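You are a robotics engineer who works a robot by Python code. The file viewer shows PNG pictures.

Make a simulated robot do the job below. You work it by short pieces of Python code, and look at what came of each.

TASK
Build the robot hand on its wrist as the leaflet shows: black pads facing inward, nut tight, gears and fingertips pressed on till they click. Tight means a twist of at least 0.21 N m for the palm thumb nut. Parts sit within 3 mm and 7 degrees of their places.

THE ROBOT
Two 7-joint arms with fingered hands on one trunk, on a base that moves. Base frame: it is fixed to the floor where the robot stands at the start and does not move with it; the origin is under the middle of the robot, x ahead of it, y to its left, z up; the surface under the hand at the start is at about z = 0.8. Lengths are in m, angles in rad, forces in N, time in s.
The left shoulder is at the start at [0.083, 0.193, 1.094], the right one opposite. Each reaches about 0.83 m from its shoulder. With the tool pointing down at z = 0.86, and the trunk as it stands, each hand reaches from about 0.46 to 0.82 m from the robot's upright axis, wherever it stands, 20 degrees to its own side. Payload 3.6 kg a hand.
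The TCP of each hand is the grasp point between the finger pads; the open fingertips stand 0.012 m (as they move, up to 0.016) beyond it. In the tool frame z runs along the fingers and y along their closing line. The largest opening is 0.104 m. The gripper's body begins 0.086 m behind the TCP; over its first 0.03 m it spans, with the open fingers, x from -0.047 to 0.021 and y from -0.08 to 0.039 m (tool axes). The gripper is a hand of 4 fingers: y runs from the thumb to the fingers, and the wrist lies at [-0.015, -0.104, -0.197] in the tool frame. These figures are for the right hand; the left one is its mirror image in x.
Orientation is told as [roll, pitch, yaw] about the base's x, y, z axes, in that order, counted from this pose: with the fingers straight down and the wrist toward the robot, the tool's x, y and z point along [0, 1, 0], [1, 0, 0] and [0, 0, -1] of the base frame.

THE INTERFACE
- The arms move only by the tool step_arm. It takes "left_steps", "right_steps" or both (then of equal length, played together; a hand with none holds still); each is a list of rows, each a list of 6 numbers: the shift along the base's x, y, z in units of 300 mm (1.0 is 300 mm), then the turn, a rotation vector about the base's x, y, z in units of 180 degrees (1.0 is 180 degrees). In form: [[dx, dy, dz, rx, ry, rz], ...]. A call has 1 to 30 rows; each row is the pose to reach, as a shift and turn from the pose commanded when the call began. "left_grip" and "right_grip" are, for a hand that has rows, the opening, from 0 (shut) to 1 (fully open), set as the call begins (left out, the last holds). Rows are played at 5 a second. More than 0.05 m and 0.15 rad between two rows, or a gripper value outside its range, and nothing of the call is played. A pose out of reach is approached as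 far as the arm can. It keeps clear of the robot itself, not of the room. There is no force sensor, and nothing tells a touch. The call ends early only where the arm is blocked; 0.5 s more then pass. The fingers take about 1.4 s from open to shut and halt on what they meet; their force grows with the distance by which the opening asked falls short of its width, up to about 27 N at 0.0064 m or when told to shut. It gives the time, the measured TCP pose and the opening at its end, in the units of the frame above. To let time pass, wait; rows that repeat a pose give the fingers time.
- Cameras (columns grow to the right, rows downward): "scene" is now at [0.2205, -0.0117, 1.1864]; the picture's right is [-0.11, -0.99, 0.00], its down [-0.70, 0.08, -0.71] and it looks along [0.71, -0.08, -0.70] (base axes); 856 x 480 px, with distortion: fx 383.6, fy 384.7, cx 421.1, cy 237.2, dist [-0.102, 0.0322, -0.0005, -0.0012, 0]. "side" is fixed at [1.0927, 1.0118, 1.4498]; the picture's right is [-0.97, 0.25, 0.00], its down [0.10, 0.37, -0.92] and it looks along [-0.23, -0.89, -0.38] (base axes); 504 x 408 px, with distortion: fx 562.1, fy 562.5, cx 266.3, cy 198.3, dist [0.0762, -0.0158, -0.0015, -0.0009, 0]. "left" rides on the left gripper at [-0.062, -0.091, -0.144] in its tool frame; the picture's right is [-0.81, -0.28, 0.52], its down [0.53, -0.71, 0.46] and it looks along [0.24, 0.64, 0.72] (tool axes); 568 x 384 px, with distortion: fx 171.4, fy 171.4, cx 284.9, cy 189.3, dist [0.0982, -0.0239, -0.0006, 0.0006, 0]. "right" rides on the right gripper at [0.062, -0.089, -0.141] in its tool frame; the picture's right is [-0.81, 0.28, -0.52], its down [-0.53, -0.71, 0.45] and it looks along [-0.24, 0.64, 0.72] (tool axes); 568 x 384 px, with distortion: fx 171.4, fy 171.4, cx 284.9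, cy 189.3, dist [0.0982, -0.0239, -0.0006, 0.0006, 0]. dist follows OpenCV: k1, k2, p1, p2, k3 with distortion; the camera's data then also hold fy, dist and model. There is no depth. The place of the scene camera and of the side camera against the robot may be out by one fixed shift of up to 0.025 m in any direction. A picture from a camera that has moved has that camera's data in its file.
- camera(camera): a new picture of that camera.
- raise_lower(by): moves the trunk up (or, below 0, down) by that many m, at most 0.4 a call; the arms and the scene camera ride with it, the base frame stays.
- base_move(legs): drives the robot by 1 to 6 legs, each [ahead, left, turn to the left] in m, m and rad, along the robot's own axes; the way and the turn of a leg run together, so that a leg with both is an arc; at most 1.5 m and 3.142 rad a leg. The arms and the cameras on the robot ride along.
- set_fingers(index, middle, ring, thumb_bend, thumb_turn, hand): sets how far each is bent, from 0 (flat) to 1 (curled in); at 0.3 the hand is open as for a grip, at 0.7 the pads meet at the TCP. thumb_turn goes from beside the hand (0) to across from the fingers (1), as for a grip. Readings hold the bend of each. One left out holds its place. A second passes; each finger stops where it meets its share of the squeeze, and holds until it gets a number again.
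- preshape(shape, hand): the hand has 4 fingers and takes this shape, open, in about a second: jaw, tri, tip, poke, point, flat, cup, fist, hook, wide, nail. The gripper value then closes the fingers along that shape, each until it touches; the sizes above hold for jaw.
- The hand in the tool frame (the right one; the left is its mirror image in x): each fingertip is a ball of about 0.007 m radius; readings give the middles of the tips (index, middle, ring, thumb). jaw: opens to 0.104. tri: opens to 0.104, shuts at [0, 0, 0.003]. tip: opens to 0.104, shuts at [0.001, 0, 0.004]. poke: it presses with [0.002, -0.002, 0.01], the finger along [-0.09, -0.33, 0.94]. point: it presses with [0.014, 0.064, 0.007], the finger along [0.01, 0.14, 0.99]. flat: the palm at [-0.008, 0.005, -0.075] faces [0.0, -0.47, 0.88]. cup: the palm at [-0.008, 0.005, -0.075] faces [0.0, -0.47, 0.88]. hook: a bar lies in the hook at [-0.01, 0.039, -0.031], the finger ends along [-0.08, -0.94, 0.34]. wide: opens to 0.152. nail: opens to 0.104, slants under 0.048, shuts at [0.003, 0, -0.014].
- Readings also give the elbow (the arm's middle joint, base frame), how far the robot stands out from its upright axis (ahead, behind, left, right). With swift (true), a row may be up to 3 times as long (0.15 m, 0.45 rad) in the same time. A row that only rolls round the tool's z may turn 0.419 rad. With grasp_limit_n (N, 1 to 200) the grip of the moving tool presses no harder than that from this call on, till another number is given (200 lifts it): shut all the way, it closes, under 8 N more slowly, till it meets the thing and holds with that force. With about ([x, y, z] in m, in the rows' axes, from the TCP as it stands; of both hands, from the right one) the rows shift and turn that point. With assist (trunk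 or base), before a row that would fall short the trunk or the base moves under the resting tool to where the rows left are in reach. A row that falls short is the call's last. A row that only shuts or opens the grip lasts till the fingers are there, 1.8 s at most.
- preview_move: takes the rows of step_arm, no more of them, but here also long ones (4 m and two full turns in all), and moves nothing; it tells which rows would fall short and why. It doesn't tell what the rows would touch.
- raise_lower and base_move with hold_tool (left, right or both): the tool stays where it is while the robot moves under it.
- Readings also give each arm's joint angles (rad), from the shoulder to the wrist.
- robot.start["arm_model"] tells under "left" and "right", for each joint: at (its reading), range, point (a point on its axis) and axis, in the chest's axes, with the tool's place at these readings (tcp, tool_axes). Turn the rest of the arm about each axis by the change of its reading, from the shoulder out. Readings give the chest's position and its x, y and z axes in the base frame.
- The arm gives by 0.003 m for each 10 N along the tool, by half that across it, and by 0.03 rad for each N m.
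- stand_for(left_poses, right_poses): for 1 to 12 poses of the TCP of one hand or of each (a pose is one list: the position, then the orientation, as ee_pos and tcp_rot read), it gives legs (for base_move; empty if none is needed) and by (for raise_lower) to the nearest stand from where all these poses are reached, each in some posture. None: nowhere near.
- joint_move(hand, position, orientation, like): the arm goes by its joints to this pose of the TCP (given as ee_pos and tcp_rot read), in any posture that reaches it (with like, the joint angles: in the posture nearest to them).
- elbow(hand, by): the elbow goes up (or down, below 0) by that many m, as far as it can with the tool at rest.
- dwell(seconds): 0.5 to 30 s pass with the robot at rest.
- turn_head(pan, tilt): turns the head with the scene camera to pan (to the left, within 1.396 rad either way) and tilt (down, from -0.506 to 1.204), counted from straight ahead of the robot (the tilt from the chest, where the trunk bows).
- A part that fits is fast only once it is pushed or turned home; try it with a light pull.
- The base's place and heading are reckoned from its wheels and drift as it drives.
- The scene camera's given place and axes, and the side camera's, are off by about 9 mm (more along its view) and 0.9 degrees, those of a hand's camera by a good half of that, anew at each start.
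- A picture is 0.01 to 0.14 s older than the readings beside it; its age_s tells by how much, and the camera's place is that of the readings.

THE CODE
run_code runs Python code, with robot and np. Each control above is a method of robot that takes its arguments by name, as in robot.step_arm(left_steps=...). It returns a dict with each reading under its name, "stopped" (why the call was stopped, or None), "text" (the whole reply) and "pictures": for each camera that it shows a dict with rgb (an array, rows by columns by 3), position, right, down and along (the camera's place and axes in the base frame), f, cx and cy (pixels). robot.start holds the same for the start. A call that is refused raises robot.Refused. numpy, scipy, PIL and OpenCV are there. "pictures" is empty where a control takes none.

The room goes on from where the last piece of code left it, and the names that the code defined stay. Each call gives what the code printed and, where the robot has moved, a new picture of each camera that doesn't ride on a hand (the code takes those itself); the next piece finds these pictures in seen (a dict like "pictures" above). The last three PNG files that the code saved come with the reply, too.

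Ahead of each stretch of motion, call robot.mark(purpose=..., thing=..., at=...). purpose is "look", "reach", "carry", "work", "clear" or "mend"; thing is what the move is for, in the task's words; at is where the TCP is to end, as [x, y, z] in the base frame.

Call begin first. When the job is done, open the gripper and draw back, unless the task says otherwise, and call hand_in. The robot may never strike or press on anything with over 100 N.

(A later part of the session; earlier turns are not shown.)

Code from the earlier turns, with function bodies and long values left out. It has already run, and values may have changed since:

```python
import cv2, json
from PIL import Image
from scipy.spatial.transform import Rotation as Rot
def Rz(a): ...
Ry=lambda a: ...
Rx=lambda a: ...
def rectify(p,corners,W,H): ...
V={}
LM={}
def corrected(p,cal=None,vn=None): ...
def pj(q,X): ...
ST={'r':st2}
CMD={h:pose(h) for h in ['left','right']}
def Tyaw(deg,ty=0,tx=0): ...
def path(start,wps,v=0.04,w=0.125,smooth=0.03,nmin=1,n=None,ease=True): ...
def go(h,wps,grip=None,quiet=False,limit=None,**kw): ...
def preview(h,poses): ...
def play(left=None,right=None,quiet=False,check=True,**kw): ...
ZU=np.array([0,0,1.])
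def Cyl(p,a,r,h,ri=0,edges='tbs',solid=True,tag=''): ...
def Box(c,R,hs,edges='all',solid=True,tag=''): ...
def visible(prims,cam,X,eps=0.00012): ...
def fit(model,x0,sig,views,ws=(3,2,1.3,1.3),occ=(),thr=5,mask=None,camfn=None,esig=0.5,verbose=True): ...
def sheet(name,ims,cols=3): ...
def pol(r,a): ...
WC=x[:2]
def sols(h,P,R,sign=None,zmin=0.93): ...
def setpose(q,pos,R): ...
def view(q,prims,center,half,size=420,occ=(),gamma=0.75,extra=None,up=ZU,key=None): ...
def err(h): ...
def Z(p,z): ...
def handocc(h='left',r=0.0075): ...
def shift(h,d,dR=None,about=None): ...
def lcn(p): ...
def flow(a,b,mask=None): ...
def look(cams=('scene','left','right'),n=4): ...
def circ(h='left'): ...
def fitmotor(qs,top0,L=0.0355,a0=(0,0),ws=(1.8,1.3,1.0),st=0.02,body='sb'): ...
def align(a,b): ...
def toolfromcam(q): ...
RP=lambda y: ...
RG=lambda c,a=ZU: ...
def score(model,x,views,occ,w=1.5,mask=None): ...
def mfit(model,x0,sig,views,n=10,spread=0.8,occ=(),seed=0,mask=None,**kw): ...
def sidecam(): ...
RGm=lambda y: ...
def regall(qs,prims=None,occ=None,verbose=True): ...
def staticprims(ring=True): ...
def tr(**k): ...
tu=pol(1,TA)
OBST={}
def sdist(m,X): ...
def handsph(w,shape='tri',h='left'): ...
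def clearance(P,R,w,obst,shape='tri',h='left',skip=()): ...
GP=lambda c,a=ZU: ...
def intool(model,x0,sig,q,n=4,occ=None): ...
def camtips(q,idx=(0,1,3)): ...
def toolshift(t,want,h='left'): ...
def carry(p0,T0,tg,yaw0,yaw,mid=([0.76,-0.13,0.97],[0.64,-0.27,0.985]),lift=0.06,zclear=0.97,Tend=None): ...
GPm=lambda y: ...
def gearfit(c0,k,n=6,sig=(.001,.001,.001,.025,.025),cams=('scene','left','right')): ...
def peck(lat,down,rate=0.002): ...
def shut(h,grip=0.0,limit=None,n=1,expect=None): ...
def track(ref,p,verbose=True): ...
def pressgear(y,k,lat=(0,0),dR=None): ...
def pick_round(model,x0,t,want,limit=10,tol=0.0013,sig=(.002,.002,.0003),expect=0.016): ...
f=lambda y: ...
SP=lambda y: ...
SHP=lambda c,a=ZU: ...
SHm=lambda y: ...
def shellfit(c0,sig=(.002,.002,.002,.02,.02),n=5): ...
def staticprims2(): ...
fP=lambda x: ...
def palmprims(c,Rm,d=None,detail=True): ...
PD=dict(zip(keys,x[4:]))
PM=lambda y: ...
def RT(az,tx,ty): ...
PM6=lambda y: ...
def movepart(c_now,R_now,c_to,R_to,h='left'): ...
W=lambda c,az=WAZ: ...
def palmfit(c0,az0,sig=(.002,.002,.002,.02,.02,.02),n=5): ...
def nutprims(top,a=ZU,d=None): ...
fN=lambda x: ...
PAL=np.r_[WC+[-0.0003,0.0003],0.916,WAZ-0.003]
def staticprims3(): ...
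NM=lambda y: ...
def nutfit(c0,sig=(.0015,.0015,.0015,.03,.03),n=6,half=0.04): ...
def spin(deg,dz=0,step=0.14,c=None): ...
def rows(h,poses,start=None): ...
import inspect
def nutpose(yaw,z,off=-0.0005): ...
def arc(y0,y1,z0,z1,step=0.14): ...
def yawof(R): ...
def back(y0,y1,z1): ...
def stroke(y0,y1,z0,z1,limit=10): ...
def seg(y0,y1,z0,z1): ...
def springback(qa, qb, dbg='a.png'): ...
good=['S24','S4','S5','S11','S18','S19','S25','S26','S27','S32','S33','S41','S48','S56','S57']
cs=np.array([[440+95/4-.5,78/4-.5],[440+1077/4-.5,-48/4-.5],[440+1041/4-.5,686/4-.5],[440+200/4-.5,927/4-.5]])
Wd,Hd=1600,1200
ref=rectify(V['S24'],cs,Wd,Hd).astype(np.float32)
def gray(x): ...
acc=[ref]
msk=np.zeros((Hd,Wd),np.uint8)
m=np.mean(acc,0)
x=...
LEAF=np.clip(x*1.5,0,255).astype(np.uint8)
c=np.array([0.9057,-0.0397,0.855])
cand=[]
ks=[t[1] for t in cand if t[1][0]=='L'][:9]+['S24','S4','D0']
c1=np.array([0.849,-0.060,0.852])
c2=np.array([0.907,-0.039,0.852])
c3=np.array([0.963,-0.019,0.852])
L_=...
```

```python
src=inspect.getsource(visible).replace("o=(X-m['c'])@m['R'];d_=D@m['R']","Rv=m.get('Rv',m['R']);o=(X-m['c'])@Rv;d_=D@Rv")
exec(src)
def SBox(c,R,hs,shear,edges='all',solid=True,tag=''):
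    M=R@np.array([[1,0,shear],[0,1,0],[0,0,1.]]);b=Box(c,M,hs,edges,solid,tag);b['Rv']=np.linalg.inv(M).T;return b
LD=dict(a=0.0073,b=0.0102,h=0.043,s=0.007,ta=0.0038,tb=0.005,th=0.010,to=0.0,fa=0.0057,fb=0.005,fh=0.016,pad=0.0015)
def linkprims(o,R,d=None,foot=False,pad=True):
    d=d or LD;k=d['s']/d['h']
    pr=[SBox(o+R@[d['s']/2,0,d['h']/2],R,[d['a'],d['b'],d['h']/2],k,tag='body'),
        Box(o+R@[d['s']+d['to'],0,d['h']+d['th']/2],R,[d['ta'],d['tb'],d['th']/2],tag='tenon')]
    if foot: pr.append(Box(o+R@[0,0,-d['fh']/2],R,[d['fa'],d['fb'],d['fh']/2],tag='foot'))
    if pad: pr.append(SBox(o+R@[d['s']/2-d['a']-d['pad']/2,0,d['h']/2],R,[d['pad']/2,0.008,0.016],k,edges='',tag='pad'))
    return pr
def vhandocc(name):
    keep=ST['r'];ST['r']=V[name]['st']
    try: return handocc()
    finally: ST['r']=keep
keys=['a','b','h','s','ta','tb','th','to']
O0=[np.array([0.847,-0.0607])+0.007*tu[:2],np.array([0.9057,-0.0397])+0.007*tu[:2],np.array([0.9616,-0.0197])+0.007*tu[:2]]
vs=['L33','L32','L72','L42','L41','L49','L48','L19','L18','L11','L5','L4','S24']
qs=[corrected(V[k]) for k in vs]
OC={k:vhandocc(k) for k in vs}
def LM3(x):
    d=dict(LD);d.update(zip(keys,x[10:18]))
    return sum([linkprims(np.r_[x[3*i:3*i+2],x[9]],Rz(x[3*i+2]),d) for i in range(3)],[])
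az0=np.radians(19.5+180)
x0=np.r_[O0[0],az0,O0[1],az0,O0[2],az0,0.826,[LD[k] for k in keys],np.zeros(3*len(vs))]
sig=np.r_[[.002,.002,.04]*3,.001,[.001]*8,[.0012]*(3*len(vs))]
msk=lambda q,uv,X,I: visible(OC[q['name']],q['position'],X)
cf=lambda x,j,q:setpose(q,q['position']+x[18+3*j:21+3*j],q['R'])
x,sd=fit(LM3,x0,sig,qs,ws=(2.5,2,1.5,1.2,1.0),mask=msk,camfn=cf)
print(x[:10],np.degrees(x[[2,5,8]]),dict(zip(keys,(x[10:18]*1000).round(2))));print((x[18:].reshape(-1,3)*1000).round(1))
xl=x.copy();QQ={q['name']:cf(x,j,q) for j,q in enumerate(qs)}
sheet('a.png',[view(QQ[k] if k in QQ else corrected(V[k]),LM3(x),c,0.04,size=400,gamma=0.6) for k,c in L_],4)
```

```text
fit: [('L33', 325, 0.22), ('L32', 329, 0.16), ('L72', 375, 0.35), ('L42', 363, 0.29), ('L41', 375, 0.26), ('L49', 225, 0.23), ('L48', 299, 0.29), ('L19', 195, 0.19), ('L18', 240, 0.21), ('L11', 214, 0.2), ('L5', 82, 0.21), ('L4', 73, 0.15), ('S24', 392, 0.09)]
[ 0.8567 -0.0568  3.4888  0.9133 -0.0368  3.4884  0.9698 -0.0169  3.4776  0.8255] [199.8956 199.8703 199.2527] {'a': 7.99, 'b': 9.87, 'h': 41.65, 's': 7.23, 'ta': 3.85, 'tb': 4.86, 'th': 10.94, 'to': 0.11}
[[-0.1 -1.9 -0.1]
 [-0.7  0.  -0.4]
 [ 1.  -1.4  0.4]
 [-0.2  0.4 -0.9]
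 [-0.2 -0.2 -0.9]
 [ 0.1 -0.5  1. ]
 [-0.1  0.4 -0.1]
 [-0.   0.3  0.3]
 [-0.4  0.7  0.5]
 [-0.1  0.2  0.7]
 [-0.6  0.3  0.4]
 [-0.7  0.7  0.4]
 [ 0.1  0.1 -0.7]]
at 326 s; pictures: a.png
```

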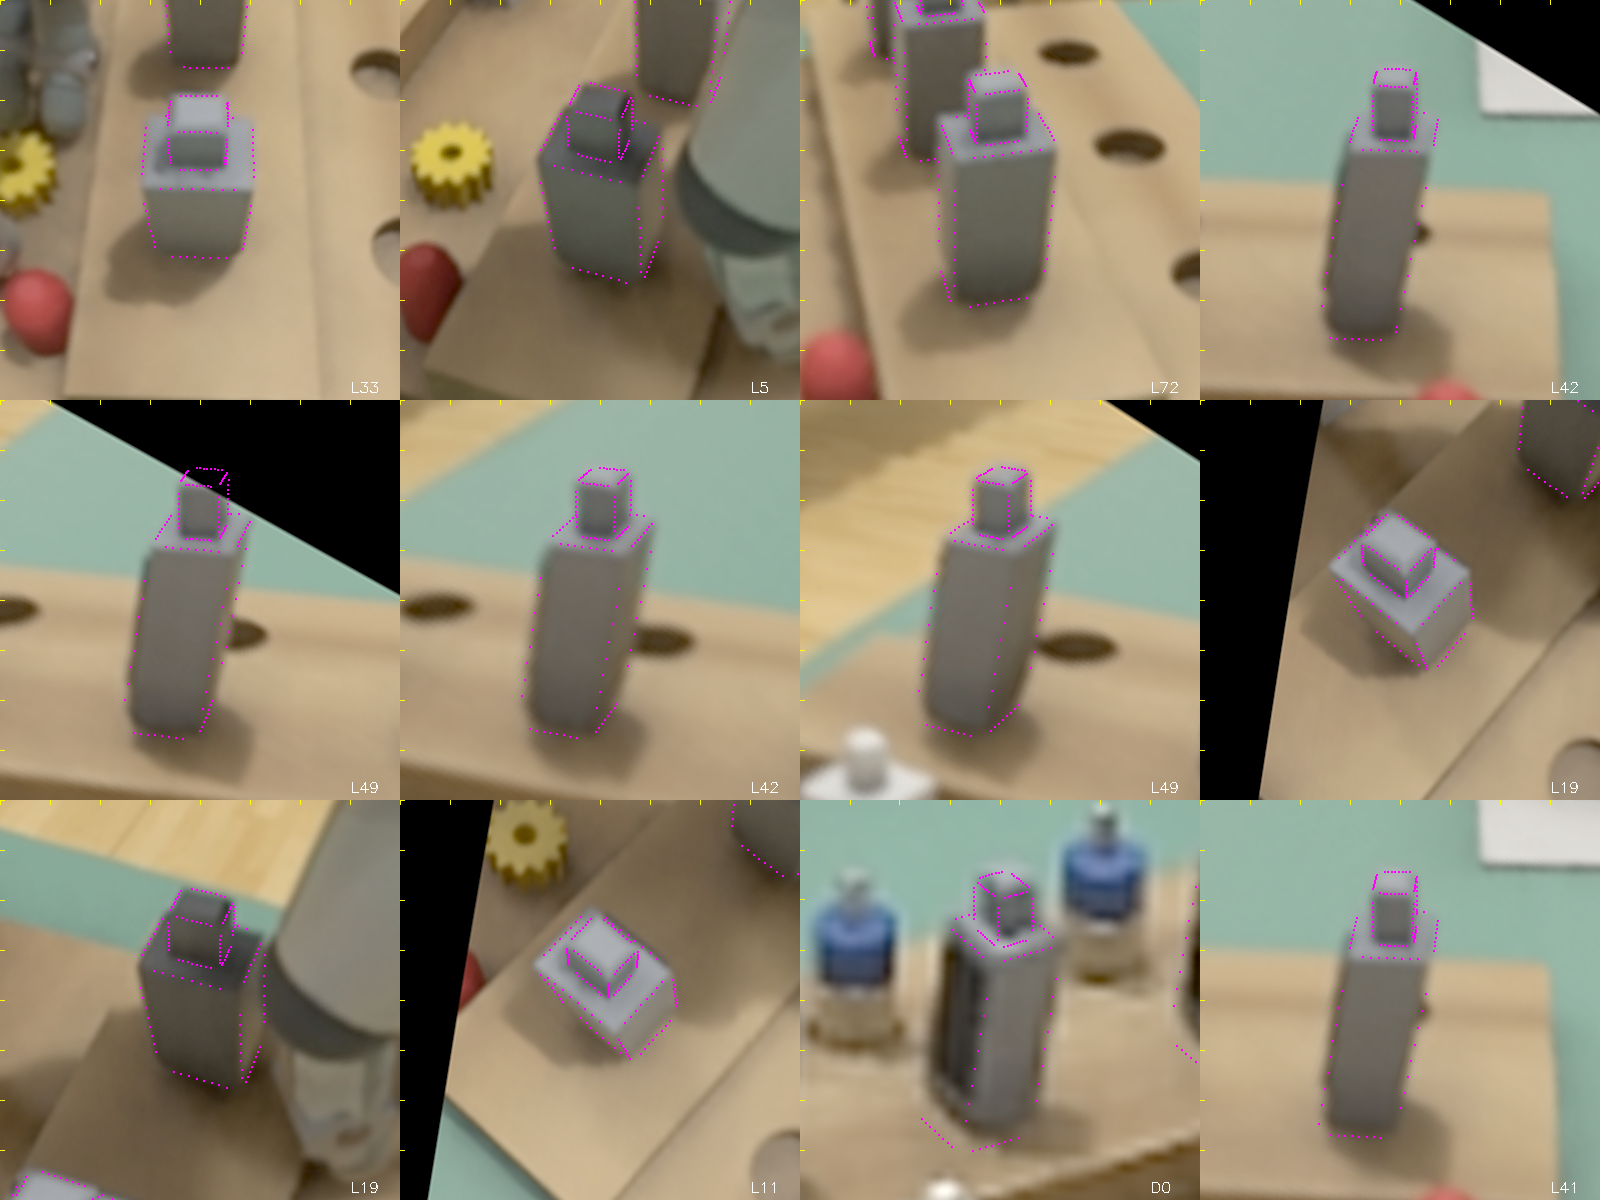

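```python
LD.update(dict(zip(keys,xl[10:18])));LD['to']=0
LK=[(np.r_[xl[3*i:3*i+2],xl[9]],xl[3*i+2]) for i in range(3)]
FAZ=[PAL[3]+k*2*np.pi/3 for k in range(3)]
FORK=[PAL[:3]+pol(PD['rf'],a)+[0,0,PD['fh']] for a in FAZ]
print(FORK,np.degrees(FAZ))
print([j['range'] for j in robot.start['arm_model']['left']['joints']] if 'joints' in robot.start['arm_model']['left'] else robot.start['arm_model']['left'])
for k in range(3):
    yaw=np.degrees(FAZ[k])-180
    for z in (0.968,1.02):
        P=Z(FORK[k]+pol(0.006,FAZ[k]),z)
        Q,mg,E=sols('left',P,Tyaw(yaw),-1)
        print(k,round(yaw),z,len(Q),(mg.max().round(2),Q[mg.argmax()].round(2),E[mg.argmax()].round(2)) if len(Q) else None)
for i in range(3):
  for yaw in (19.7,109.7,-70.3):
    P=LK[i][0]+pol(0.006,LK[i][1])+[0,0,0.036]
    Q,mg,E=sols('left',P,Tyaw(yaw),-1)
    print('link',i,yaw,len(Q),(mg.max().round(2),Q[mg.argmax()].round(2)) if len(Q) else None)
```

```text
[array([ 0.625 , -0.3205,  0.9334]), array([ 0.5712, -0.3077,  0.9334]), array([ 0.587 , -0.3607,  0.9334])] [ 16.6216 136.6216 256.6216]
{'at': [2.27678, 0.72571, -0.83497, 1.83242, 1.27043, -2.0101, 0.8971], 'range': [[-1.15192, 2.96706], [-0.40143, 2.56563], [-2.56563, 2.56563], [0.03491, 2.51327], [-2.86234, 2.86234], [-2.00713, 2.00713], [-3.00197, 3.00197]], 'point': [[0.02, 0.1246, 0.0], [0.02, 0.1926, 0.0], [0.0733, 0.2547, 0.0454], [0.1958, 0.3835, 0.1756], [0.1924, 0.3328, 0.2579], [0.152, 0.1943, 0.3903], [0.2037, 0.1943, 0.3714]], 'axis': [[0.0, -1.0, 0.0], [-0.6488, 0.0, 0.761], [-0.5692, -0.6637, -0.4853], [0.8199, -0.5021, -0.2751], [0.2062, 0.7073, -0.6761], [-0.2676, -0.6239, -0.7343], [-0.9396, 0.0, 0.3424]], 'slides': [False, False, False, False, False, False, False], 'tcp': [0.347, 0.1793, 0.2817], 'tool_axes': [[0.0, 1.0, 0.0],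 [0.8389, 0.0, 0.5443], [0.5443, 0.0, -0.8389]]}
0 -163 0.968 9 (0.4, array([ 2.44,  0.5 , -1.75,  1.39,  2.46, -1.58, -1.57]), array([ 0.62, -0.04,  1.16]))
0 -163 1.02 9 (0.33, array([ 2.53,  0.47, -1.74,  1.32,  2.54, -1.66, -1.55]), array([ 0.62, -0.04,  1.18]))
1 -43 0.968 8 (0.1, array([ 2.02,  0.67, -1.08,  2.41,  1.16, -1.76,  1.23]), array([0.63, 0.02, 1.06]))
1 -43 1.02 7 (0.18, array([ 2.15,  0.64, -1.01,  2.33,  1.31, -1.8 ,  1.22]), array([0.63, 0.01, 1.1 ]))
2 77 0.968 0 None
2 77 1.02 1 (0.01, array([ 2.79, -0.05, -1.96,  1.37,  2.17, -2.  ,  2.94]), array([ 0.54, -0.18,  1.26]))
link 0 19.7 7 (0.63, array([ 2.18,  1.14, -1.67,  1.75,  0.92, -1.38,  1.45]))
link 0 109.7 2 (0.11, array([ 2.32,  0.58, -2.06,  0.9 ,  1.58, -1.89,  2.55]))
link 0 -70.3 10 (0.89, array([ 1.99,  1.18, -1.4 ,  1.28,  1.97, -1.1 , -0.84]))
link 1 19.7 9 (0.72, array([ 2.11,  1.06, -1.57,  1.47,  0.94, -1.29,  1.26]))
link 1 109.7 0 None
link 1 -70.3 17 (0.76, array([ 2.04,  0.97, -1.42,  0.8 ,  2.05, -1.23, -1.09]))
link 2 19.7 18 (0.83, array([ 2.08,  0.94, -1.51,  1.11,  0.98, -1.18,  1.05]))
link 2 109.7 0 None
link 2 -70.3 0 None
at 326 s; pictures: none, as the robot has not moved
```

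```python
def mgn(P,R,h='left',sign=-1):
    Q,mg,E=sols(h,P,R,sign);return round(float(mg.max()),2) if len(Q) else -1
for tx in (-10,0,10):
    R=Tyaw(0,0,tx);print(tx,'tool z',R[:,2].round(2))
print('ty20',Tyaw(0,20,0)[:,2].round(2))
def grasp(o,az,dyaw,tx,ty,hg=0.033):
    R=Tyaw(np.degrees(az)-180+dyaw)@Rx(np.radians(tx))@Ry(np.radians(ty))
    c=o+pol(LD['s']*hg/LD['h']-0.0005,az)+[0,0,hg]
    return c-R[:,2]*0.0035,R
for dyaw,txs in ((0,(-10,0,10)),(-90,(0,))):
  for tx in txs:
    for ty in (-40,-30,-20,-10,0,10,20,30,40):
        print(dyaw,tx,ty,'tray',[mgn(*grasp(*LK[i],dyaw,tx,ty)) for i in range(3)],'forks',[(mgn(*grasp(FORK[k],FAZ[k],dyaw,tx,ty)),mgn(*grasp(FORK[k]+[0,0,0.04],FAZ[k],dyaw,tx,ty))) for k in range(3)])
```

```text
-10 tool z [ 0.17  0.   -0.98]
0 tool z [ 0.  0. -1.]
10 tool z [-0.17  0.   -0.98]
ty20 [ 0.    0.34 -0.94]
0 -10 -40 tray [0.55, 0.81, 1.13] forks [(-1, -1), (0.07, 0.09), (-1, -1)]
0 -10 -30 tray [0.54, 0.8, 1.11] forks [(-1, -1), (0.03, 0.05), (-1, -1)]
0 -10 -20 tray [0.55, 0.8, 1.11] forks [(0.06, -1), (-1, 0.03), (-1, -1)]
0 -10 -10 tray [0.58, 0.84, 0.99] forks [(0.21, 0.15), (-1, 0.02), (-1, -1)]
0 -10 0 tray [0.6, 0.72, 0.86] forks [(0.3, 0.25), (-1, 0.02), (-1, -1)]
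0 -10 10 tray [0.52, 0.64, 0.78] forks [(0.41, 0.36), (-1, 0.03), (-1, -1)]
0 -10 20 tray [0.4, 0.52, 0.65] forks [(0.49, 0.45), (0.01, 0.06), (-1, -1)]
0 -10 30 tray [0.33, 0.44, 0.6] forks [(0.56, 0.53), (0.06, 0.09), (-1, -1)]
0 -10 40 tray [0.2, 0.39, 0.57] forks [(0.65, 0.6), (0.11, 0.1), (-1, -1)]
0 0 -40 tray [0.63, 0.91, 1.23] forks [(-1, -1), (0.16, 0.18), (-1, -1)]
0 0 -30 tray [0.63, 0.91, 1.2] forks [(0.02, -1), (0.13, 0.17), (-1, -1)]
0 0 -20 tray [0.66, 0.94, 1.04] forks [(0.17, 0.09), (0.11, 0.16), (0.09, 0.04)]
0 0 -10 tray [0.7, 0.87, 0.93] forks [(0.31, 0.24), (0.11, 0.16), (-1, -1)]
0 0 0 tray [0.63, 0.72, 0.83] forks [(0.39, 0.34), (0.11, 0.17), (-1, 0.03)]
0 0 10 tray [0.57, 0.65, 0.77] forks [(0.49, 0.43), (0.12, 0.18), (0.01, -1)]
0 0 20 tray [0.45, 0.57, 0.69] forks [(0.59, 0.53), (0.14, 0.19), (-1, -1)]
0 0 30 tray [0.38, 0.48, 0.63] forks [(0.66, 0.62), (0.17, 0.19), (-1, -1)]
0 0 40 tray [0.34, 0.43, 0.32] forks [(0.64, 0.67), (0.18, 0.16), (-1, -1)]
0 10 -40 tray [0.73, 1.03, 1.06] forks [(-1, -1), (0.26, 0.29), (0.2, 0.12)]
0 10 -30 tray [0.76, 1.06, 1.02] forks [(0.11, 0.03), (0.25, 0.29), (0.2, 0.12)]
0 10 -20 tray [0.8, 0.96, 0.94] forks [(0.26, 0.18), (0.25, 0.3), (0.16, 0.12)]
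0 10 -10 tray [0.76, 0.82, 0.88] forks [(0.39, 0.31), (0.25, 0.31), (0.03, -1)]
0 10 0 tray [0.62, 0.7, 0.77] forks [(0.46, 0.39), (0.26, 0.32), (0.06, 0.05)]
0 10 10 tray [0.57, 0.63, 0.62] forks [(0.54, 0.47), (0.27, 0.33), (0.18, 0.12)]
0 10 20 tray [0.51, 0.59, 0.37] forks [(0.63, 0.58), (0.28, 0.3), (0.14, 0.06)]
0 10 30 tray [0.4, 0.5, -1] forks [(0.64, 0.63), (0.3, 0.22), (0.0, -1)]
0 10 40 tray [0.36, 0.45, -1] forks [(0.55, 0.59), (0.2, 0.18), (-1, -1)]
-90 0 -40 tray [-1, -1, -1] forks [(-1, -1), (0.28, 0.24), (0.06, 0.09)]
-90 0 -30 tray [-1, -1, -1] forks [(0.09, 0.03), (0.38, 0.31), (0.12, 0.16)]
-90 0 -20 tray [0.54, -1, -1] forks [(0.11, 0.04), (0.49, 0.44), (0.2, 0.25)]
-90 0 -10 tray [0.74, -1, -1] forks [(0.1, 0.03), (0.59, 0.52), (0.29, 0.34)]
-90 0 0 tray [0.9, 0.76, -1] forks [(0.01, -1), (0.6, 0.61), (0.34, 0.3)]
-90 0 10 tray [1.0, 0.95, 0.29] forks [(-1, -1), (0.46, 0.51), (0.3, 0.28)]
-90 0 20 tray [0.86, 1.06, 0.84] forks [(-1, -1), (0.32, 0.37), (0.28, 0.2)]
-90 0 30 tray [0.71, 1.0, 1.11] forks [(-1, -1), (0.19, 0.24), (0.22, 0.15)]
-90 0 40 tray [0.59, 0.86, 1.18] forks [(-1, -1), (0.07, 0.11), (-1, -1)]
at 326 s; pictures: none, as the robot has not moved
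```

```python
NUT=nutprims(np.r_[WC,0.9484]);W1=staticprims3()+NUT
def sdist(m,X):
    if m['k']=='box':
        q=np.abs((X-m['c'])@m.get('Rv',m['R']))-m['hs']
    elif m['k']=='cyl':
        o=X-m['p'];z=o@m['a'];q=np.c_[np.linalg.norm(o-z[:,None]*m['a'],axis=1)-m['r'],np.abs(z-m['h']/2)-m['h']/2]
    else: return np.linalg.norm(X-m['c'],axis=1)-m['r']
    return np.linalg.norm(np.maximum(q,0),axis=1)+np.minimum(q.max(1),0)
a_,b_,c_=LM['leafNL'],LM['leafBR'],LM['leafTL'];ex=(b_-a_)/np.linalg.norm(b_-a_);ey=(c_-a_)-ex*((c_-a_)@ex);hl=np.linalg.norm(ey);ey/=hl
LEAFB=Box((b_+c_)/2,np.c_[ex,ey,np.cross(ex,ey)],[np.linalg.norm(b_-a_)/2,hl/2,0.003])
TABLEB=Box([0.7,-0.2,0.701],np.eye(3),[0.5,0.8,0.1])
def wobst(nl=3):
    o={'palm':palmprims(PAL[:3],Rz(PAL[3]))[:1],'forks':[m for m in palmprims(PAL[:3],Rz(PAL[3])) if m['k']=='box'],'nut':NUT,'shell':[Cyl(np.r_[WC,0.8],ZU,0.047,0.112)],'leaf':[LEAFB],'table':[TABLEB]}
    for k in range(nl): o['link%d'%k]=linkprims(FORK[k],Rz(FAZ[k]))
    return o
WO=wobst();print(PD)
def pinpose(k,tg,al,ph,gz=0.003):
    """tg: tangential place of the pinch; al: angle from pin axis to tool z (signed about tool y); ph: roll about the pin"""
    A=FAZ[k];d=pol(1,A+np.pi/2);rad=pol(1,A);c=Z(FORK[k],0.9255)+d*tg
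    y=-rad*np.cos(np.radians(ph))+ZU*np.sin(np.radians(ph))   # ph=0: finger inside, 90: finger on top
    R0=np.c_[np.cross(y,d),y,d];R=R0@Ry(np.radians(al))
    return c-R[:,2]*gz,R
print('cells: clearance mm at tg=-0.032 (w=.018) / at -0.021')
for al in (-90,-75,-60,-45,-30,-15,0,15,30,45,60,75,90):
    row=[]
    for ph in range(-180,180,30):
        c1_=clearance(*pinpose(1,-0.032,al,ph),0.016,WO,'tip');c2_=clearance(*pinpose(1,-0.021,al,ph),0.016,WO,'tip')
        row.append('%4d/%3d'%(round(c1_[0]*1000),round(c2_[0]*1000)))
    print('%4d'%al,' '.join(row))
print('    ',' '.join('%8d'%p for p in range(-180,180,30)))
```

```text
{'R': 0.04595819485022443, 'th': 0.0058416147993225614, 'rh': 0.03391137849257688, 'hole': 0.0039214946144041085, 'rf': 0.03194878330504798, 'fr': 0.008981513864139243, 'ft': 0.011214876080636508, 'fh': 0.017420104851440285, 'pt': 0.005313308424208938, 'pr': 0.006135832165869719, 'wl': 0.004765966311485215}
cells: clearance mm at tg=-0.032 (w=.018) / at -0.021
 -90  -12/-13    2/ -3   -3/ -9   -8/-12  -13/-20  -42/-42 -120/-120 -144/-144 -111/-111  -26/-31  -13/-13  -16/-13
 -75   -2/ -9    2/ -3   -3/ -9   -9/-12  -12/-19  -39/-39 -118/-118 -143/-143 -109/-109  -45/-37  -13/-15  -10/-16
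 -60    2/ -2    2/ -4   -4/ -9   -9/-12  -12/-19  -25/-25 -101/-101 -129/-129 -101/-101  -24/-26  -36/-28   -6/-11
 -45    2/ -2    2/ -4   -4/ -9   -9/-12  -11/-18  -14/-19  -73/-73 -104/-104  -87/-87  -24/-24  -27/-36  -15/ -7
 -30    2/ -2    1/ -4   -4/ -9   -9/-12  -12/-18  -13/-16  -33/-33  -70/-70  -67/-67  -24/-24  -12/-17  -43/-44
 -15    2/ -1    1/ -4   -4/ -9   -9/-13  -12/-18  -10/-13   -2/ -5  -30/-30  -44/-44  -24/-24  -11/-17   -9/-11
   0    0/ -1    1/ -4   -4/ -9   -9/-14  -12/-18  -11/-11    2/ -2    2/ -3  -18/-18  -24/-24  -11/-17  -10/-12
  15   -4/ -7  -13/-22   -4/ -9   -9/-15  -12/-17  -10/-10    3/ -3    2/ -3   -3/ -9  -24/-24  -29/-29  -26/-26
  30  -23/-23  -19/-19  -19/-25   -9/-16  -13/-16   -8/ -8    2/ -3    2/ -3   -3/ -9  -24/-24  -54/-54  -51/-51
  45  -51/-51  -12/ -7  -36/-45  -10/-19  -15/-15   -6/ -9    1/ -4    2/ -3   -3/ -9  -24/-24  -76/-76  -86/-86
  60  -86/-86  -16/-15  -47/-40  -13/-22  -14/-14   -6/-12    0/ -4    2/ -3   -3/ -9  -24/-24  -93/-93 -116/-116
  75 -110/-110  -32/-37  -25/-27  -17/-28  -14/-14  -11/-16   -3/ -8    2/ -3   -3/ -9  -24/-24 -105/-105 -136/-136
  90 -120/-120  -42/-48  -31/-42  -25/-32  -14/-14  -15/-14   -7/ -3    2/ -3   -3/ -9  -24/-24 -111/-111 -144/-144
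         -180     -150     -120      -90      -60      -30        0       30       60       90      120      150
at 326 s; pictures: none, as the robot has not moved
```

```python
for k in range(3):
    print('fork',k,round(np.degrees(FAZ[k])))
    for ph in (-180,-165,-150,0,15,30,45):
        row=[]
        for al in ((-90,-75,-60,-45,-30,-15,0) if ph<-90 else (-15,0,15,30,45,60,75,90)):
            P,R=pinpose(k,-0.032,al,ph);c1_=clearance(P,R,0.016,WO,'tip')
            row.append('%4d:%3d|%5.2f|%5.2f'%(al,round(c1_[0]*1000),mgn(P,R),mgn(P,R,sign=1)))
        print('%4d'%ph,' '.join(row))
```

```text
fork 0 17
-180  -90:-12| 0.31| 0.31  -75: -2| 0.27| 0.27  -60:  2| 0.11| 0.11  -45:  2|-1.00|-1.00  -30:  2|-1.00|-1.00  -15:  2|-1.00|-1.00    0:  0|-1.00|-1.00
-165  -90:-10| 0.40| 0.40  -75:  1| 0.34| 0.34  -60:  4| 0.28| 0.28  -45:  4| 0.03| 0.03  -30:  4|-1.00|-1.00  -15:  4|-1.00|-1.00    0:  4|-1.00|-1.00
-150  -90:  2| 0.45| 0.45  -75:  2| 0.38| 0.38  -60:  2| 0.30| 0.30  -45:  2| 0.12| 0.12  -30:  1|-1.00|-1.00  -15:  1|-1.00|-1.00    0:  1|-1.00|-1.00
   0  -15:-12|-1.00|-1.00    0:  2|-1.00|-1.00   15:  3|-1.00|-1.00   30:  2|-1.00|-1.00   45:  1|-1.00|-1.00   60:  0|-1.00|-1.00   75: -3| 0.27| 0.30   90: -7| 0.46| 0.52
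  15  -15:-11|-1.00|-1.00    0:  4|-1.00|-1.00   15:  4|-1.00|-1.00   30:  4|-1.00|-1.00   45:  4|-1.00|-1.00   60:  4|-1.00|-1.00   75:  4| 0.07| 0.10   90:  3| 0.30| 0.42
  30  -15:-30|-1.00|-1.00    0:  2|-1.00|-1.00   15:  2|-1.00|-1.00   30:  2|-1.00|-1.00   45:  2|-1.00|-1.00   60:  2|-1.00|-1.00   75: -2|-1.00|-1.00   90: -6| 0.15| 0.20
  45  -15:-41|-1.00|-1.00    0: -5|-1.00|-1.00   15: -1|-1.00|-1.00   30:-12|-1.00|-1.00   45:-25|-1.00|-1.00   60:-37|-1.00|-1.00   75:-47|-1.00|-1.00   90:-42|-1.00|-1.00
fork 1 137
-180  -90:-12| 0.29| 0.29  -75: -2| 0.29| 0.29  -60:  2| 0.23| 0.31  -45:  2| 0.14| 0.28  -30:  2| 0.07| 0.25  -15:  2|-1.00| 0.15    0:  0|-1.00| 0.04
-165  -90:-10| 0.35| 0.35  -75:  1| 0.42| 0.42  -60:  4| 0.33| 0.44  -45:  4| 0.20| 0.48  -30:  4| 0.08| 0.44  -15:  4| 0.16| 0.30    0:  4| 0.07| 0.15
-150  -90:  2| 0.46| 0.46  -75:  2| 0.49| 0.49  -60:  2| 0.38| 0.55  -45:  2| 0.19| 0.57  -30:  1| 0.19| 0.55  -15:  1| 0.26| 0.47    0:  1| 0.18| 0.30
   0  -15: -2| 0.42| 0.62    0:  2| 0.25| 0.53   15:  3| 0.43| 0.43   30:  2| 0.34| 0.34   45:  1| 0.25| 0.25   60:  0| 0.18| 0.18   75: -3| 0.12| 0.12   90: -7| 0.09| 0.09
  15  -15:-11| 0.49| 0.74    0:  4| 0.34| 0.60   15:  4| 0.31| 0.46   30:  4| 0.31| 0.31   45:  4| 0.17| 0.17   60:  4| 0.05| 0.05   75:  4|-1.00|-1.00   90:  3|-1.00|-1.00
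  30  -15:-30| 0.48| 0.88    0:  2| 0.45| 0.70   15:  2| 0.42| 0.52   30:  2| 0.33| 0.33   45:  2| 0.15| 0.15   60:  2|-1.00|-1.00   75:  2|-1.00|-1.00   90:  2|-1.00|-1.00
  45  -15:-41| 0.44| 0.66    0: -5| 0.46| 0.82   15:  0| 0.44| 0.60   30:  0| 0.39| 0.39   45:  0| 0.19| 0.19   60:  0| 0.00| 0.00   75:  0|-1.00|-1.00   90:  0|-1.00|-1.00
fork 2 257
-180  -90:-12| 0.42| 0.05  -75: -2| 0.24| 0.14  -60:  2| 0.07| 0.07  -45:  2|-1.00|-1.00  -30:  2|-1.00|-1.00  -15:  2|-1.00|-1.00    0:  0|-1.00|-1.00
-165  -90:-10| 0.55| 0.04  -75:  1| 0.37| 0.02  -60:  4| 0.20| 0.20  -45:  4| 0.05| 0.05  -30:  4|-1.00|-1.00  -15:  4|-1.00|-1.00    0:  4|-1.00|-1.00
-150  -90:  2| 0.55| 0.05  -75:  2| 0.53|-1.00  -60:  2| 0.36| 0.09  -45:  2| 0.20| 0.20  -30:  1| 0.06| 0.06  -15:  1|-1.00|-1.00    0:  1|-1.00|-1.00
   0  -15: -2|-1.00|-1.00    0:  2|-1.00|-1.00   15:  3|-1.00|-1.00   30:  2|-1.00|-1.00   45:  1|-1.00|-1.00   60:  0|-1.00|-1.00   75: -3| 0.17| 0.17   90: -7|-1.00| 0.21
  15  -15:-11|-1.00|-1.00    0:  4|-1.00|-1.00   15:  4|-1.00|-1.00   30:  4|-1.00|-1.00   45:  4|-1.00|-1.00   60:  4|-1.00|-1.00   75:  4|-1.00|-1.00   90:  3|-1.00|-1.00
  30  -15:-30|-1.00|-1.00    0:  2|-1.00|-1.00   15:  2|-1.00|-1.00   30:  2|-1.00|-1.00   45:  2|-1.00|-1.00   60:  2|-1.00|-1.00   75:  2|-1.00|-1.00   90:  2|-1.00|-1.00
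  45  -15:-41|-1.00|-1.00    0: -5|-1.00|-1.00   15: -1|-1.00|-1.00   30: -1|-1.00|-1.00   45: -1|-1.00|-1.00   60: -1|-1.00|-1.00   75: -1|-1.00|-1.00   90: -1|-1.00|-1.00
at 326 s; pictures: none, as the robot has not moved
```

```python
for k in ['gear1','gear2','gear3','nut']: OBST.pop(k,None)
for i in range(3): OBST['l%d'%(i+1)]=linkprims(LK[i][0],Rz(LK[i][1]))
def grasp(o,az,dyaw,tx,ty,hg=0.033):
    R=Tyaw(np.degrees(az)-180+dyaw)@Rx(np.radians(tx))@Ry(np.radians(ty))
    c=o+pol(LD['s']*hg/LD['h']-(0.00075 if dyaw==0 else 0),az)+[0,0,hg]
    return c-R[:,2]*0.0035,R
PLAN=[(0,2,(-90,0,10)),(1,1,(-90,0,10)),(2,0,(0,-10,0))]
for i,k,g in PLAN:
    P,R=grasp(*LK[i],*g);P2,R2=grasp(FORK[k],FAZ[k],*g)
    print(i,k,'tray',clearance(P,R,0.036,OBST,skip=['l%d'%(j+1) for j in range(i+1)]),'fork',clearance(P2,R2,0.036,WO,skip=['link%d'%k]),yawof(R),yawof(R2))
P,R=grasp(*LK[0],*PLAN[0][2]);p0,R0=CMD['left']
hov=(P-R[:,2]*0.022,R)
wps=[(Z(p0,0.975),R0),(np.array([0.64,-0.27,0.99]),Tyaw(-175)),(np.array([0.76,-0.13,0.97]),Tyaw(-110)),(P-R[:,2]*0.06,R),hov]
ps=path(CMD['left'],wps,smooth=0.035,w=0.135);print(len(ps),preview('left',ps)['text'])
print(min(clearance(p,R_,0.036,{'leaf':[LEAFB]})[0] for p,R_ in ps))
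```

```text
0 2 tray (0.02097195758293954, 'tip1', 3) fork (0.02349148483686176, 'nut', 1) -70.10442368809514 -13.37836351266077
1 1 tray (0.026465499872175294, 'blkL', 3) fork (0.024054485233677755, 'nut', 1) -70.1296747406872 -133.3783635126608
2 0 tray (0.022124295430501997, 'blkL', 3) fork (0.014887101410076316, 'nut', 1) 19.252700662593067 -163.37836351266077
20 every row is in reach
left fingertips at the last pose, as now bent (base frame): [[0.847, -0.088, 0.878], [0.864, -0.083, 0.881], [0.857, -0.049, 0.943], [0.836, -0.034, 0.88]]
0.09379320916647595
at 326 s; pictures: scene, side
```

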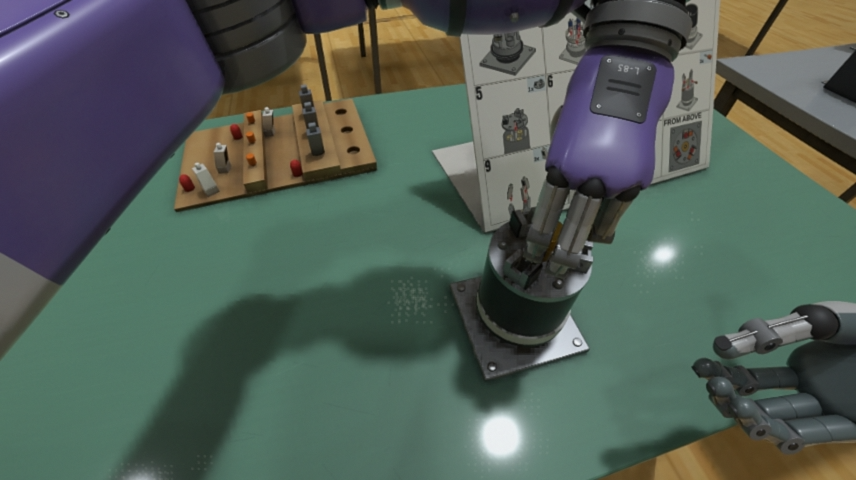

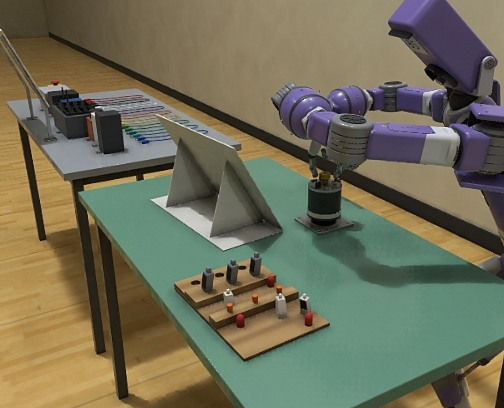

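```python
robot.mark(purpose='reach',thing='lower link',at=list(map(float,P)))
up=[(Z(p0,0.956),R0),(Z(p0,0.972),R0)]
ps=up+path(up[-1],[(Z(p0,0.985),R0),(np.array([0.64,-0.27,0.995]),Tyaw(-175))]+wps[2:],smooth=0.035,w=0.135)
play(left=ps)
def LKm(x): return linkprims(x[:3],RT(x[3],x[4],x[5]))
def linktray(i,others=True):
    qS,qL=look(('scene','left'))
    x0=np.r_[LK[i][0],LK[i][1],0,0]
    y,sd=mfit(LKm,x0,(.002,.002,.0004,.015,.004,.004),[qL],n=5,occ=handocc(),ws=(2.5,1.8,1.2))
    Pc,Rc=toolfromcam(qL);g=PLAN[i][2];Pg,Rg=grasp(y[:3],y[3],*g)
    print('link',y[:3],np.degrees(y[3:]).round(1),'goal in tool mm',(Rc.T@(Pg-Pc)*1000).round(1),'rot',np.degrees(Rot.from_matrix(Rg@Rc.T).as_rotvec()).round(1))
    sheet('a.png',[view(q,LKm(y)+(camtips(qL) if q is qL else []),y[:3]+[0,0,0.03],0.05,gamma=0.6,occ=handocc()) for q in (qS,qL)],2)
    return Pg-Pc,Rg@Rc.T
d,dR=linktray(0)
```

```text
left t 330.8 pos [ 0.8463 -0.0616  0.8841] err mm [-0.8 -1.3  0.5] rot err deg [-0.14  0.04 -0.31] w 0.0384 chest [0.2285, -0.2076, 1.0946]
snap 101
scores [61, 61, 60, 60, 30]
link [ 0.858  -0.0577  0.8252] [199.2  -0.1   0. ] goal in tool mm [ 1.   1.8 24.3] rot [ 0.1  0.  -0.4]
at 331 s; pictures: scene, side, a.png
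```

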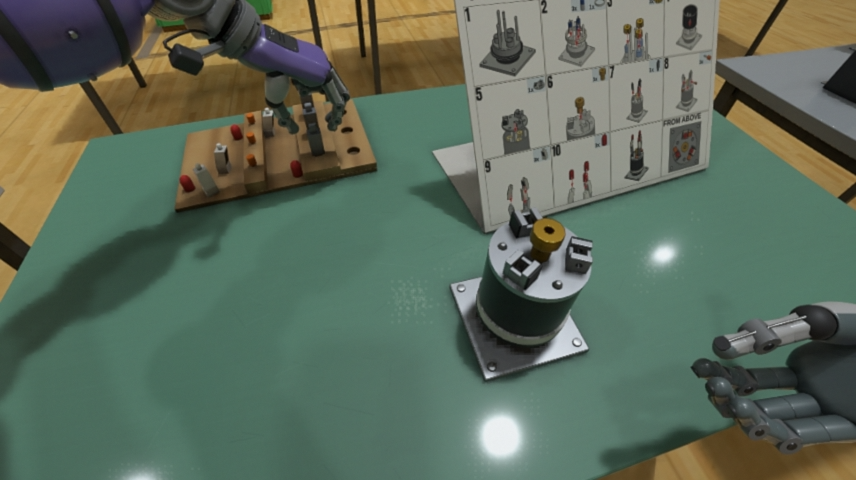

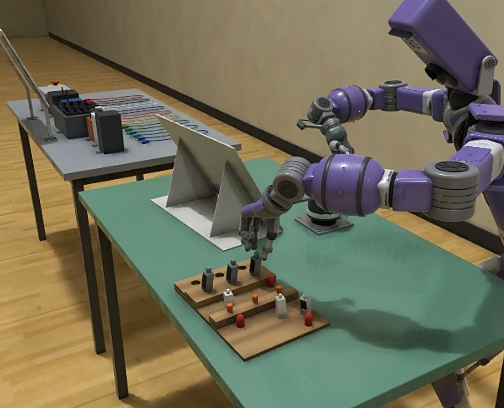

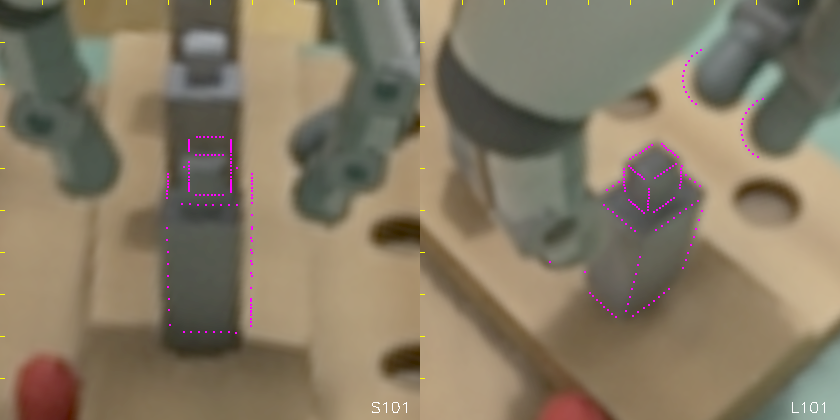

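```python
def linkgrab(i,d,dR,limit=10):
    go('left',[shift('left',[d[0]*0.6,d[1]*0.9,d[2]*0.3],dR),shift('left',d,dR)],v=0.01)
    d,dR=linktray(i)
    e=CMD['left'][1].T@d
    if abs(e[0])>0.0012 or abs(e[1])>0.0025:
        if np.abs(e).max()>0.006: raise RuntimeError('link not where expected')
        go('left',[shift('left',[d[0],d[1],0])])
    shut('left',0.0,limit,expect=0.024)
linkgrab(0,d,dR)
qS,qL=look(('scene','left'))
sheet('b.png',[view(q,None,LK[0][0]+[0,0,0.03],0.05,gamma=0.6) for q in (qS,qL)],2)
```

```text
left t 332.1 pos [ 0.8519 -0.0612  0.8614] err mm [-0.8 -1.   1.6] rot err deg [-0.31  0.12  0.09] w 0.0384 chest [0.2286, -0.2075, 1.0946]
snap 102
scores [41, 41, 41, 41, 39]
link [ 0.8564 -0.057   0.8251] [199.3  -0.1   0.1] goal in tool mm [-0.7 -1.4 -1.1] rot [ 0.  -0.  -0.3]
left t 333.6 pos [ 0.8517 -0.0615  0.8618] err mm [-1.  -1.3  2. ] rot err deg [-0.31  0.12  0.09] w 0.0157 chest [0.2287, -0.2075, 1.0946]
[[-0.0089, 0.013, 0.0046], [0.0086, 0.0115, 0.0041], [0.025, -0.0073, -0.0562], [-0.0003, -0.0194, 0.004]]
snap 103
at 334 s; pictures: scene, side, a.png, b.png
```

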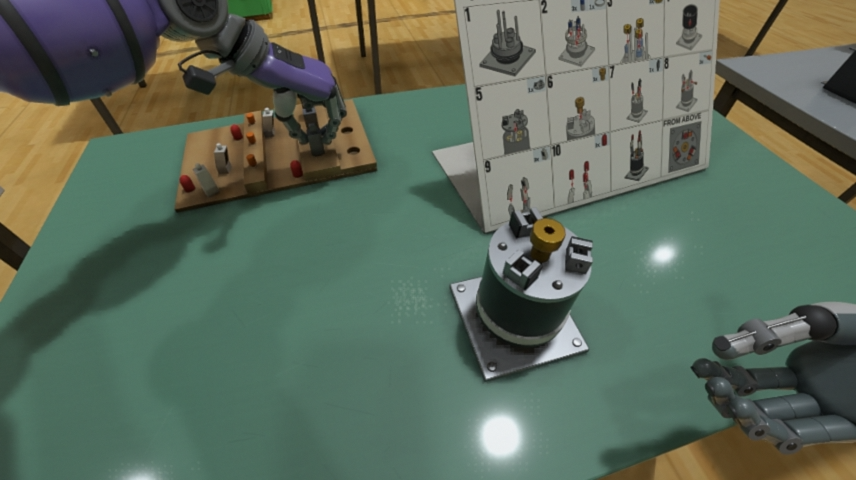

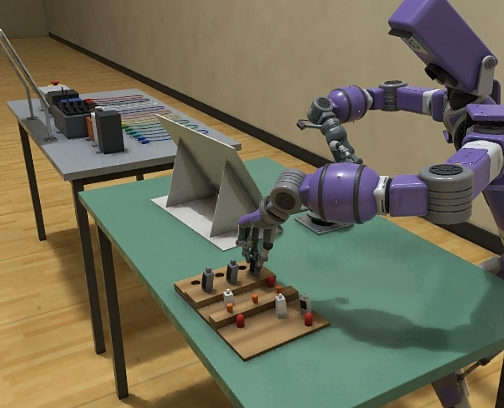

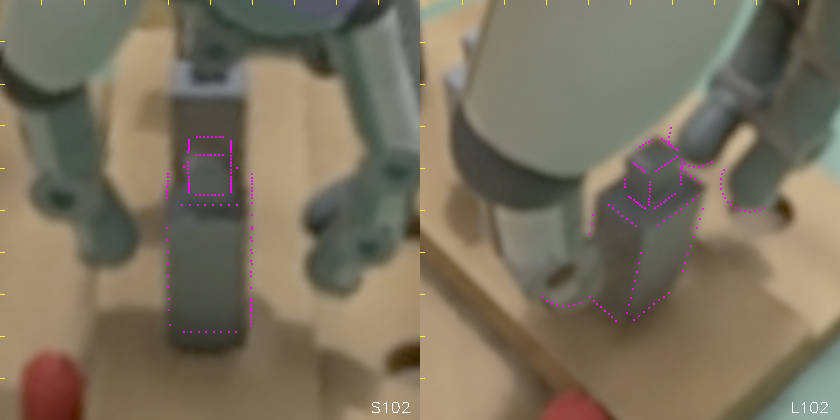

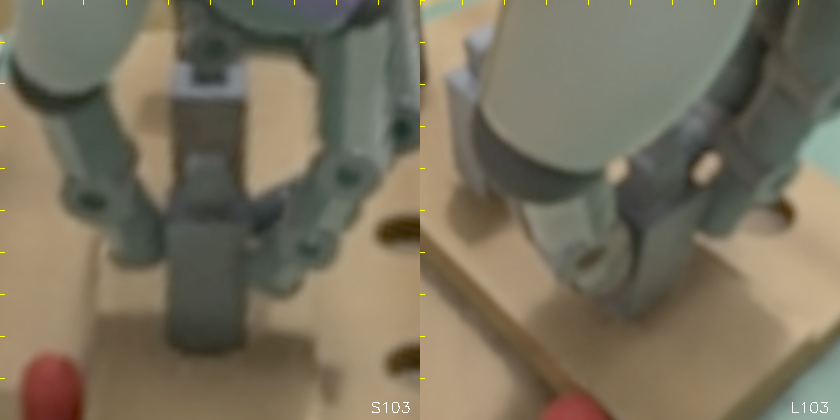

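```python
def linkcarry(i,k,g,yoff=0.0,hover=0.028,mids=([0.76,-0.13,0.985],[0.64,-0.27,1.02])):
    p0,R0=CMD['left'];P2,R2=grasp(FORK[k]+[0,0,hover],FAZ[k],*g);P2=P2-R2[:,1]*yoff
    y0=yawof(R0);y1=yawof(R2)
    if y1>100: y1-=360
    mid=lambda f:Rz(np.radians((y1-y0)*f))@R0
    ps=path((p0,R0),[(p0+[0,0,0.022],R0)],v=0.0075,ease=False)
    ps+=path(ps[-1],[(p0+[0,0,0.085],R0),(mids[0],mid(0.35)),(mids[1],mid(0.8)),(P2+[0,0,0.025],R2),(P2,R2)],smooth=0.035,w=0.135)
    robot.mark(purpose='carry',thing='lower link',at=list(map(float,P2-[0,0,hover])))
    return ps
ps=linkcarry(0,2,PLAN[0][2],-0.003);print(len(ps),np.round([p for p,R in ps],3))
play(left=ps)
qs=regall(look(n=6),occ=handocc()+linkprims(FORK[2]+[0,0,0.028],Rz(FAZ[2]),foot=True))
sheet('a.png',[view(q,None,FORK[2]+[0,0,0.03],0.05,size=520,gamma=0.55) for q in qs]);print(ST['r']['left_fingertips'])
```

```text
17 [[ 0.853 -0.06   0.867]
 [ 0.853 -0.06   0.874]
 [ 0.853 -0.06   0.882]
 [ 0.853 -0.06   0.901]
 [ 0.849 -0.063  0.936]
 [ 0.826 -0.08   0.956]
 [ 0.797 -0.102  0.969]
 [ 0.768 -0.125  0.981]
 [ 0.741 -0.152  0.99 ]
 [ 0.716 -0.181  0.998]
 [ 0.691 -0.21   1.005]
 [ 0.666 -0.24   1.012]
 [ 0.642 -0.27   1.018]
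 [ 0.622 -0.303  1.021]
 [ 0.604 -0.338  1.022]
 [ 0.589 -0.367  1.014]
 [ 0.588 -0.368  0.998]]
left t 337.4 pos [ 0.5865 -0.3676  0.9973] err mm [-2.  -0.1 -0.6] rot err deg [-0.21 -0.01 -0.09] w 0.0144 chest [0.2283, -0.2078, 1.0923]
snap 104
S104 reg shift [ 0.04 -0.24] ; L104 reg shift [ 0.51 -0.47] [-0.6 -0.1  1.3]; R104 reg shift [ 0.48 -0.35] ; 
[[-0.0092, 0.0116, 0.0046], [0.0086, 0.0115, 0.0041], [0.0256, -0.0049, -0.0662], [0.0, -0.0175, 0.0031]]
at 337 s; pictures: scene, side, a.png
```

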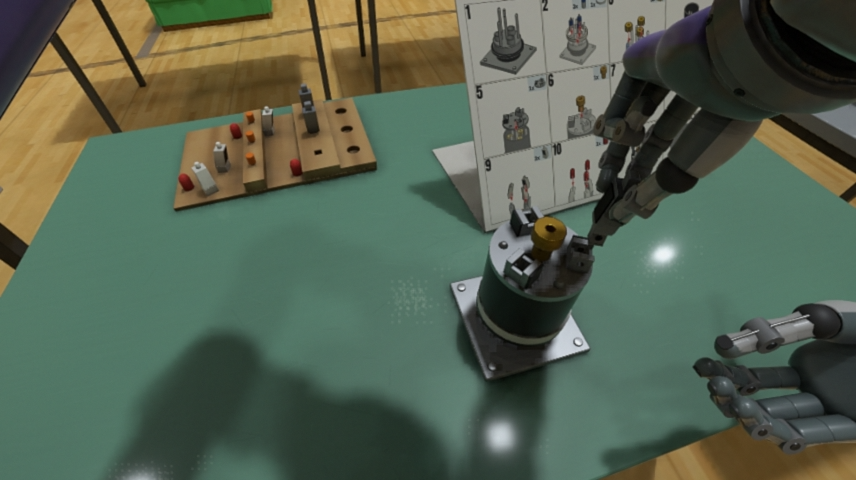

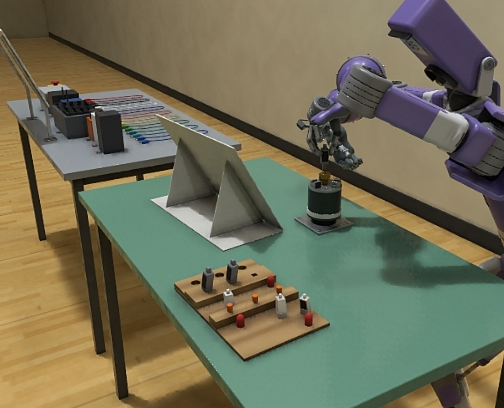

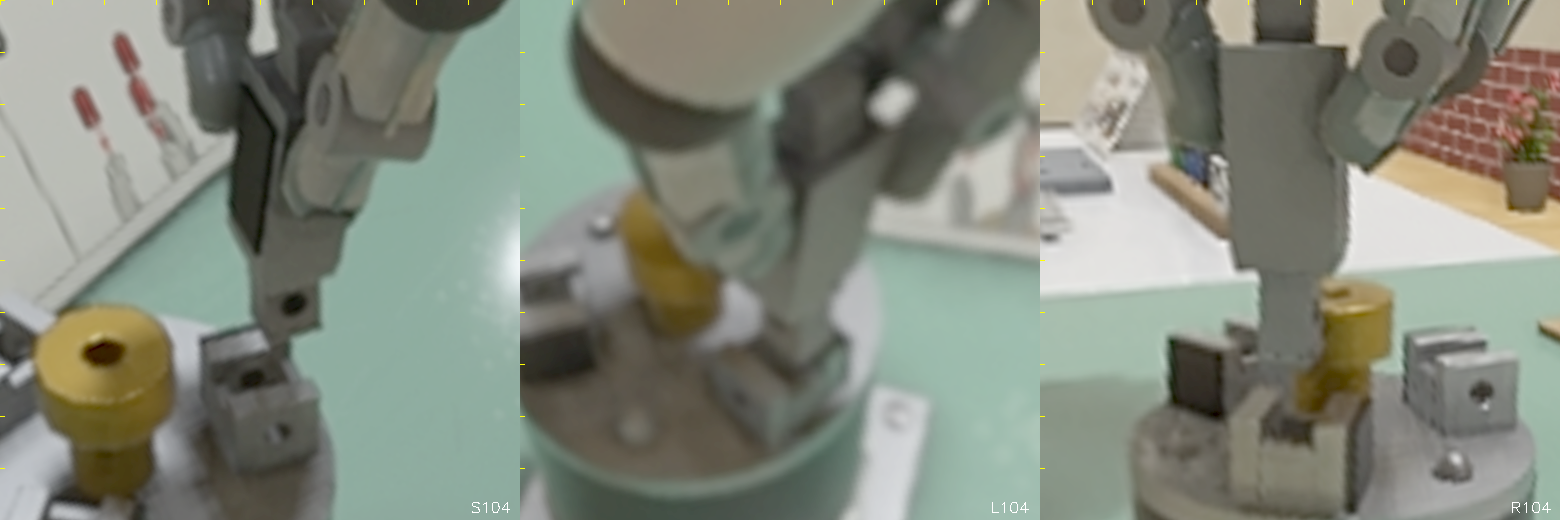

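```python
def linkprims(o,R,d=None,foot=False,pad=True):
    d=d or LD;k=d['s']/d['h'];z0=0.005
    pr=[SBox(o+R@[k*(d['h']+z0)/2,0,(d['h']+z0)/2],R,[d['a'],d['b'],(d['h']-z0)/2],k,edges='nob',tag='body'),
        Box(o+R@[d['s']+d['to'],0,d['h']+d['th']/2],R,[d['ta'],d['tb'],d['th']/2],tag='tenon'),
        Box(o+R@[0,0,z0/2],R,[d['a']-0.0008,d['b']-0.0008,z0/2],edges='',tag='neck')]
    if foot:
        pr.append(Box(o+R@[d.get('fo',0),0,-d['fh']/2],R,[d['fa'],d['fb'],d['fh']/2],tag='foot'))
        for s in (1,-1): pr.append(Cyl(o+R@[d.get('fo',0),s*d['fb'],-d.get('hz',0.008)],R[:,1]*s,d.get('hr',0.0022),0.00005,edges='t',solid=False,tag='hole'))
    if pad: pr.append(SBox(o+R@[d['s']/2-d['a']-d['pad']/2,0,d['h']/2],R,[d['pad']/2,0.008,0.016],k,edges='',tag='pad'))
    return pr
k2=['fa','fb','fh','fo','hz','hr','a','b'];LD.update(fo=0,hz=0.008,hr=0.0022)
def LKf(x):
    d=dict(LD);d.update(zip(k2,x[6:]));return linkprims(x[:3],RT(x[3],x[4],x[5]),d,foot=True)
x0=np.r_[FORK[2]+[-0.001,0,0.028],FAZ[2],0,0,[LD[k] for k in k2]]
y,sd=mfit(LKf,x0,[.0015]*3+[.03]*3+[.0006,.0005,.0015,.0005,.0015,.0005,.0003,.0003],qs,n=14,occ=handocc()+W1,ws=(2.5,1.8,1.2,1.0))
print(((y[:3]-FORK[2])*1000).round(1),np.degrees(y[3:6]-[FAZ[2],0,0]).round(1),dict(zip(k2,(y[6:]*1000).round(2))),(sd*1000).round(2))
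sheet('a.png',[view(q,LKf(y)+W1[-20:],FORK[2]+[0,0,0.03],0.05,size=520,gamma=0.55,occ=handocc()) for q in qs])
sheet('b.png',[view(q,None,FORK[2]+[0,0,0.008],0.026,size=520,gamma=0.55,occ=handocc()) for q in qs])
```

```text
scores [247, 229, 223, 213, 208, 204, 191, 186, 185, 180, 179, 177, 162, 147]
[-1.3 -0.9 29.9] [ 0.8  0.4 -0.3] {'fa': 5.87, 'fb': 5.4, 'fh': 18.3, 'fo': 0.58, 'hz': 8.47, 'hr': 0.27, 'a': 7.77, 'b': 9.94} [0.08 0.27 0.08 8.87 2.48 5.63 0.16 0.08 0.21 0.32 0.2  0.11 0.13 0.11]
at 337 s; pictures: a.png, b.png
```

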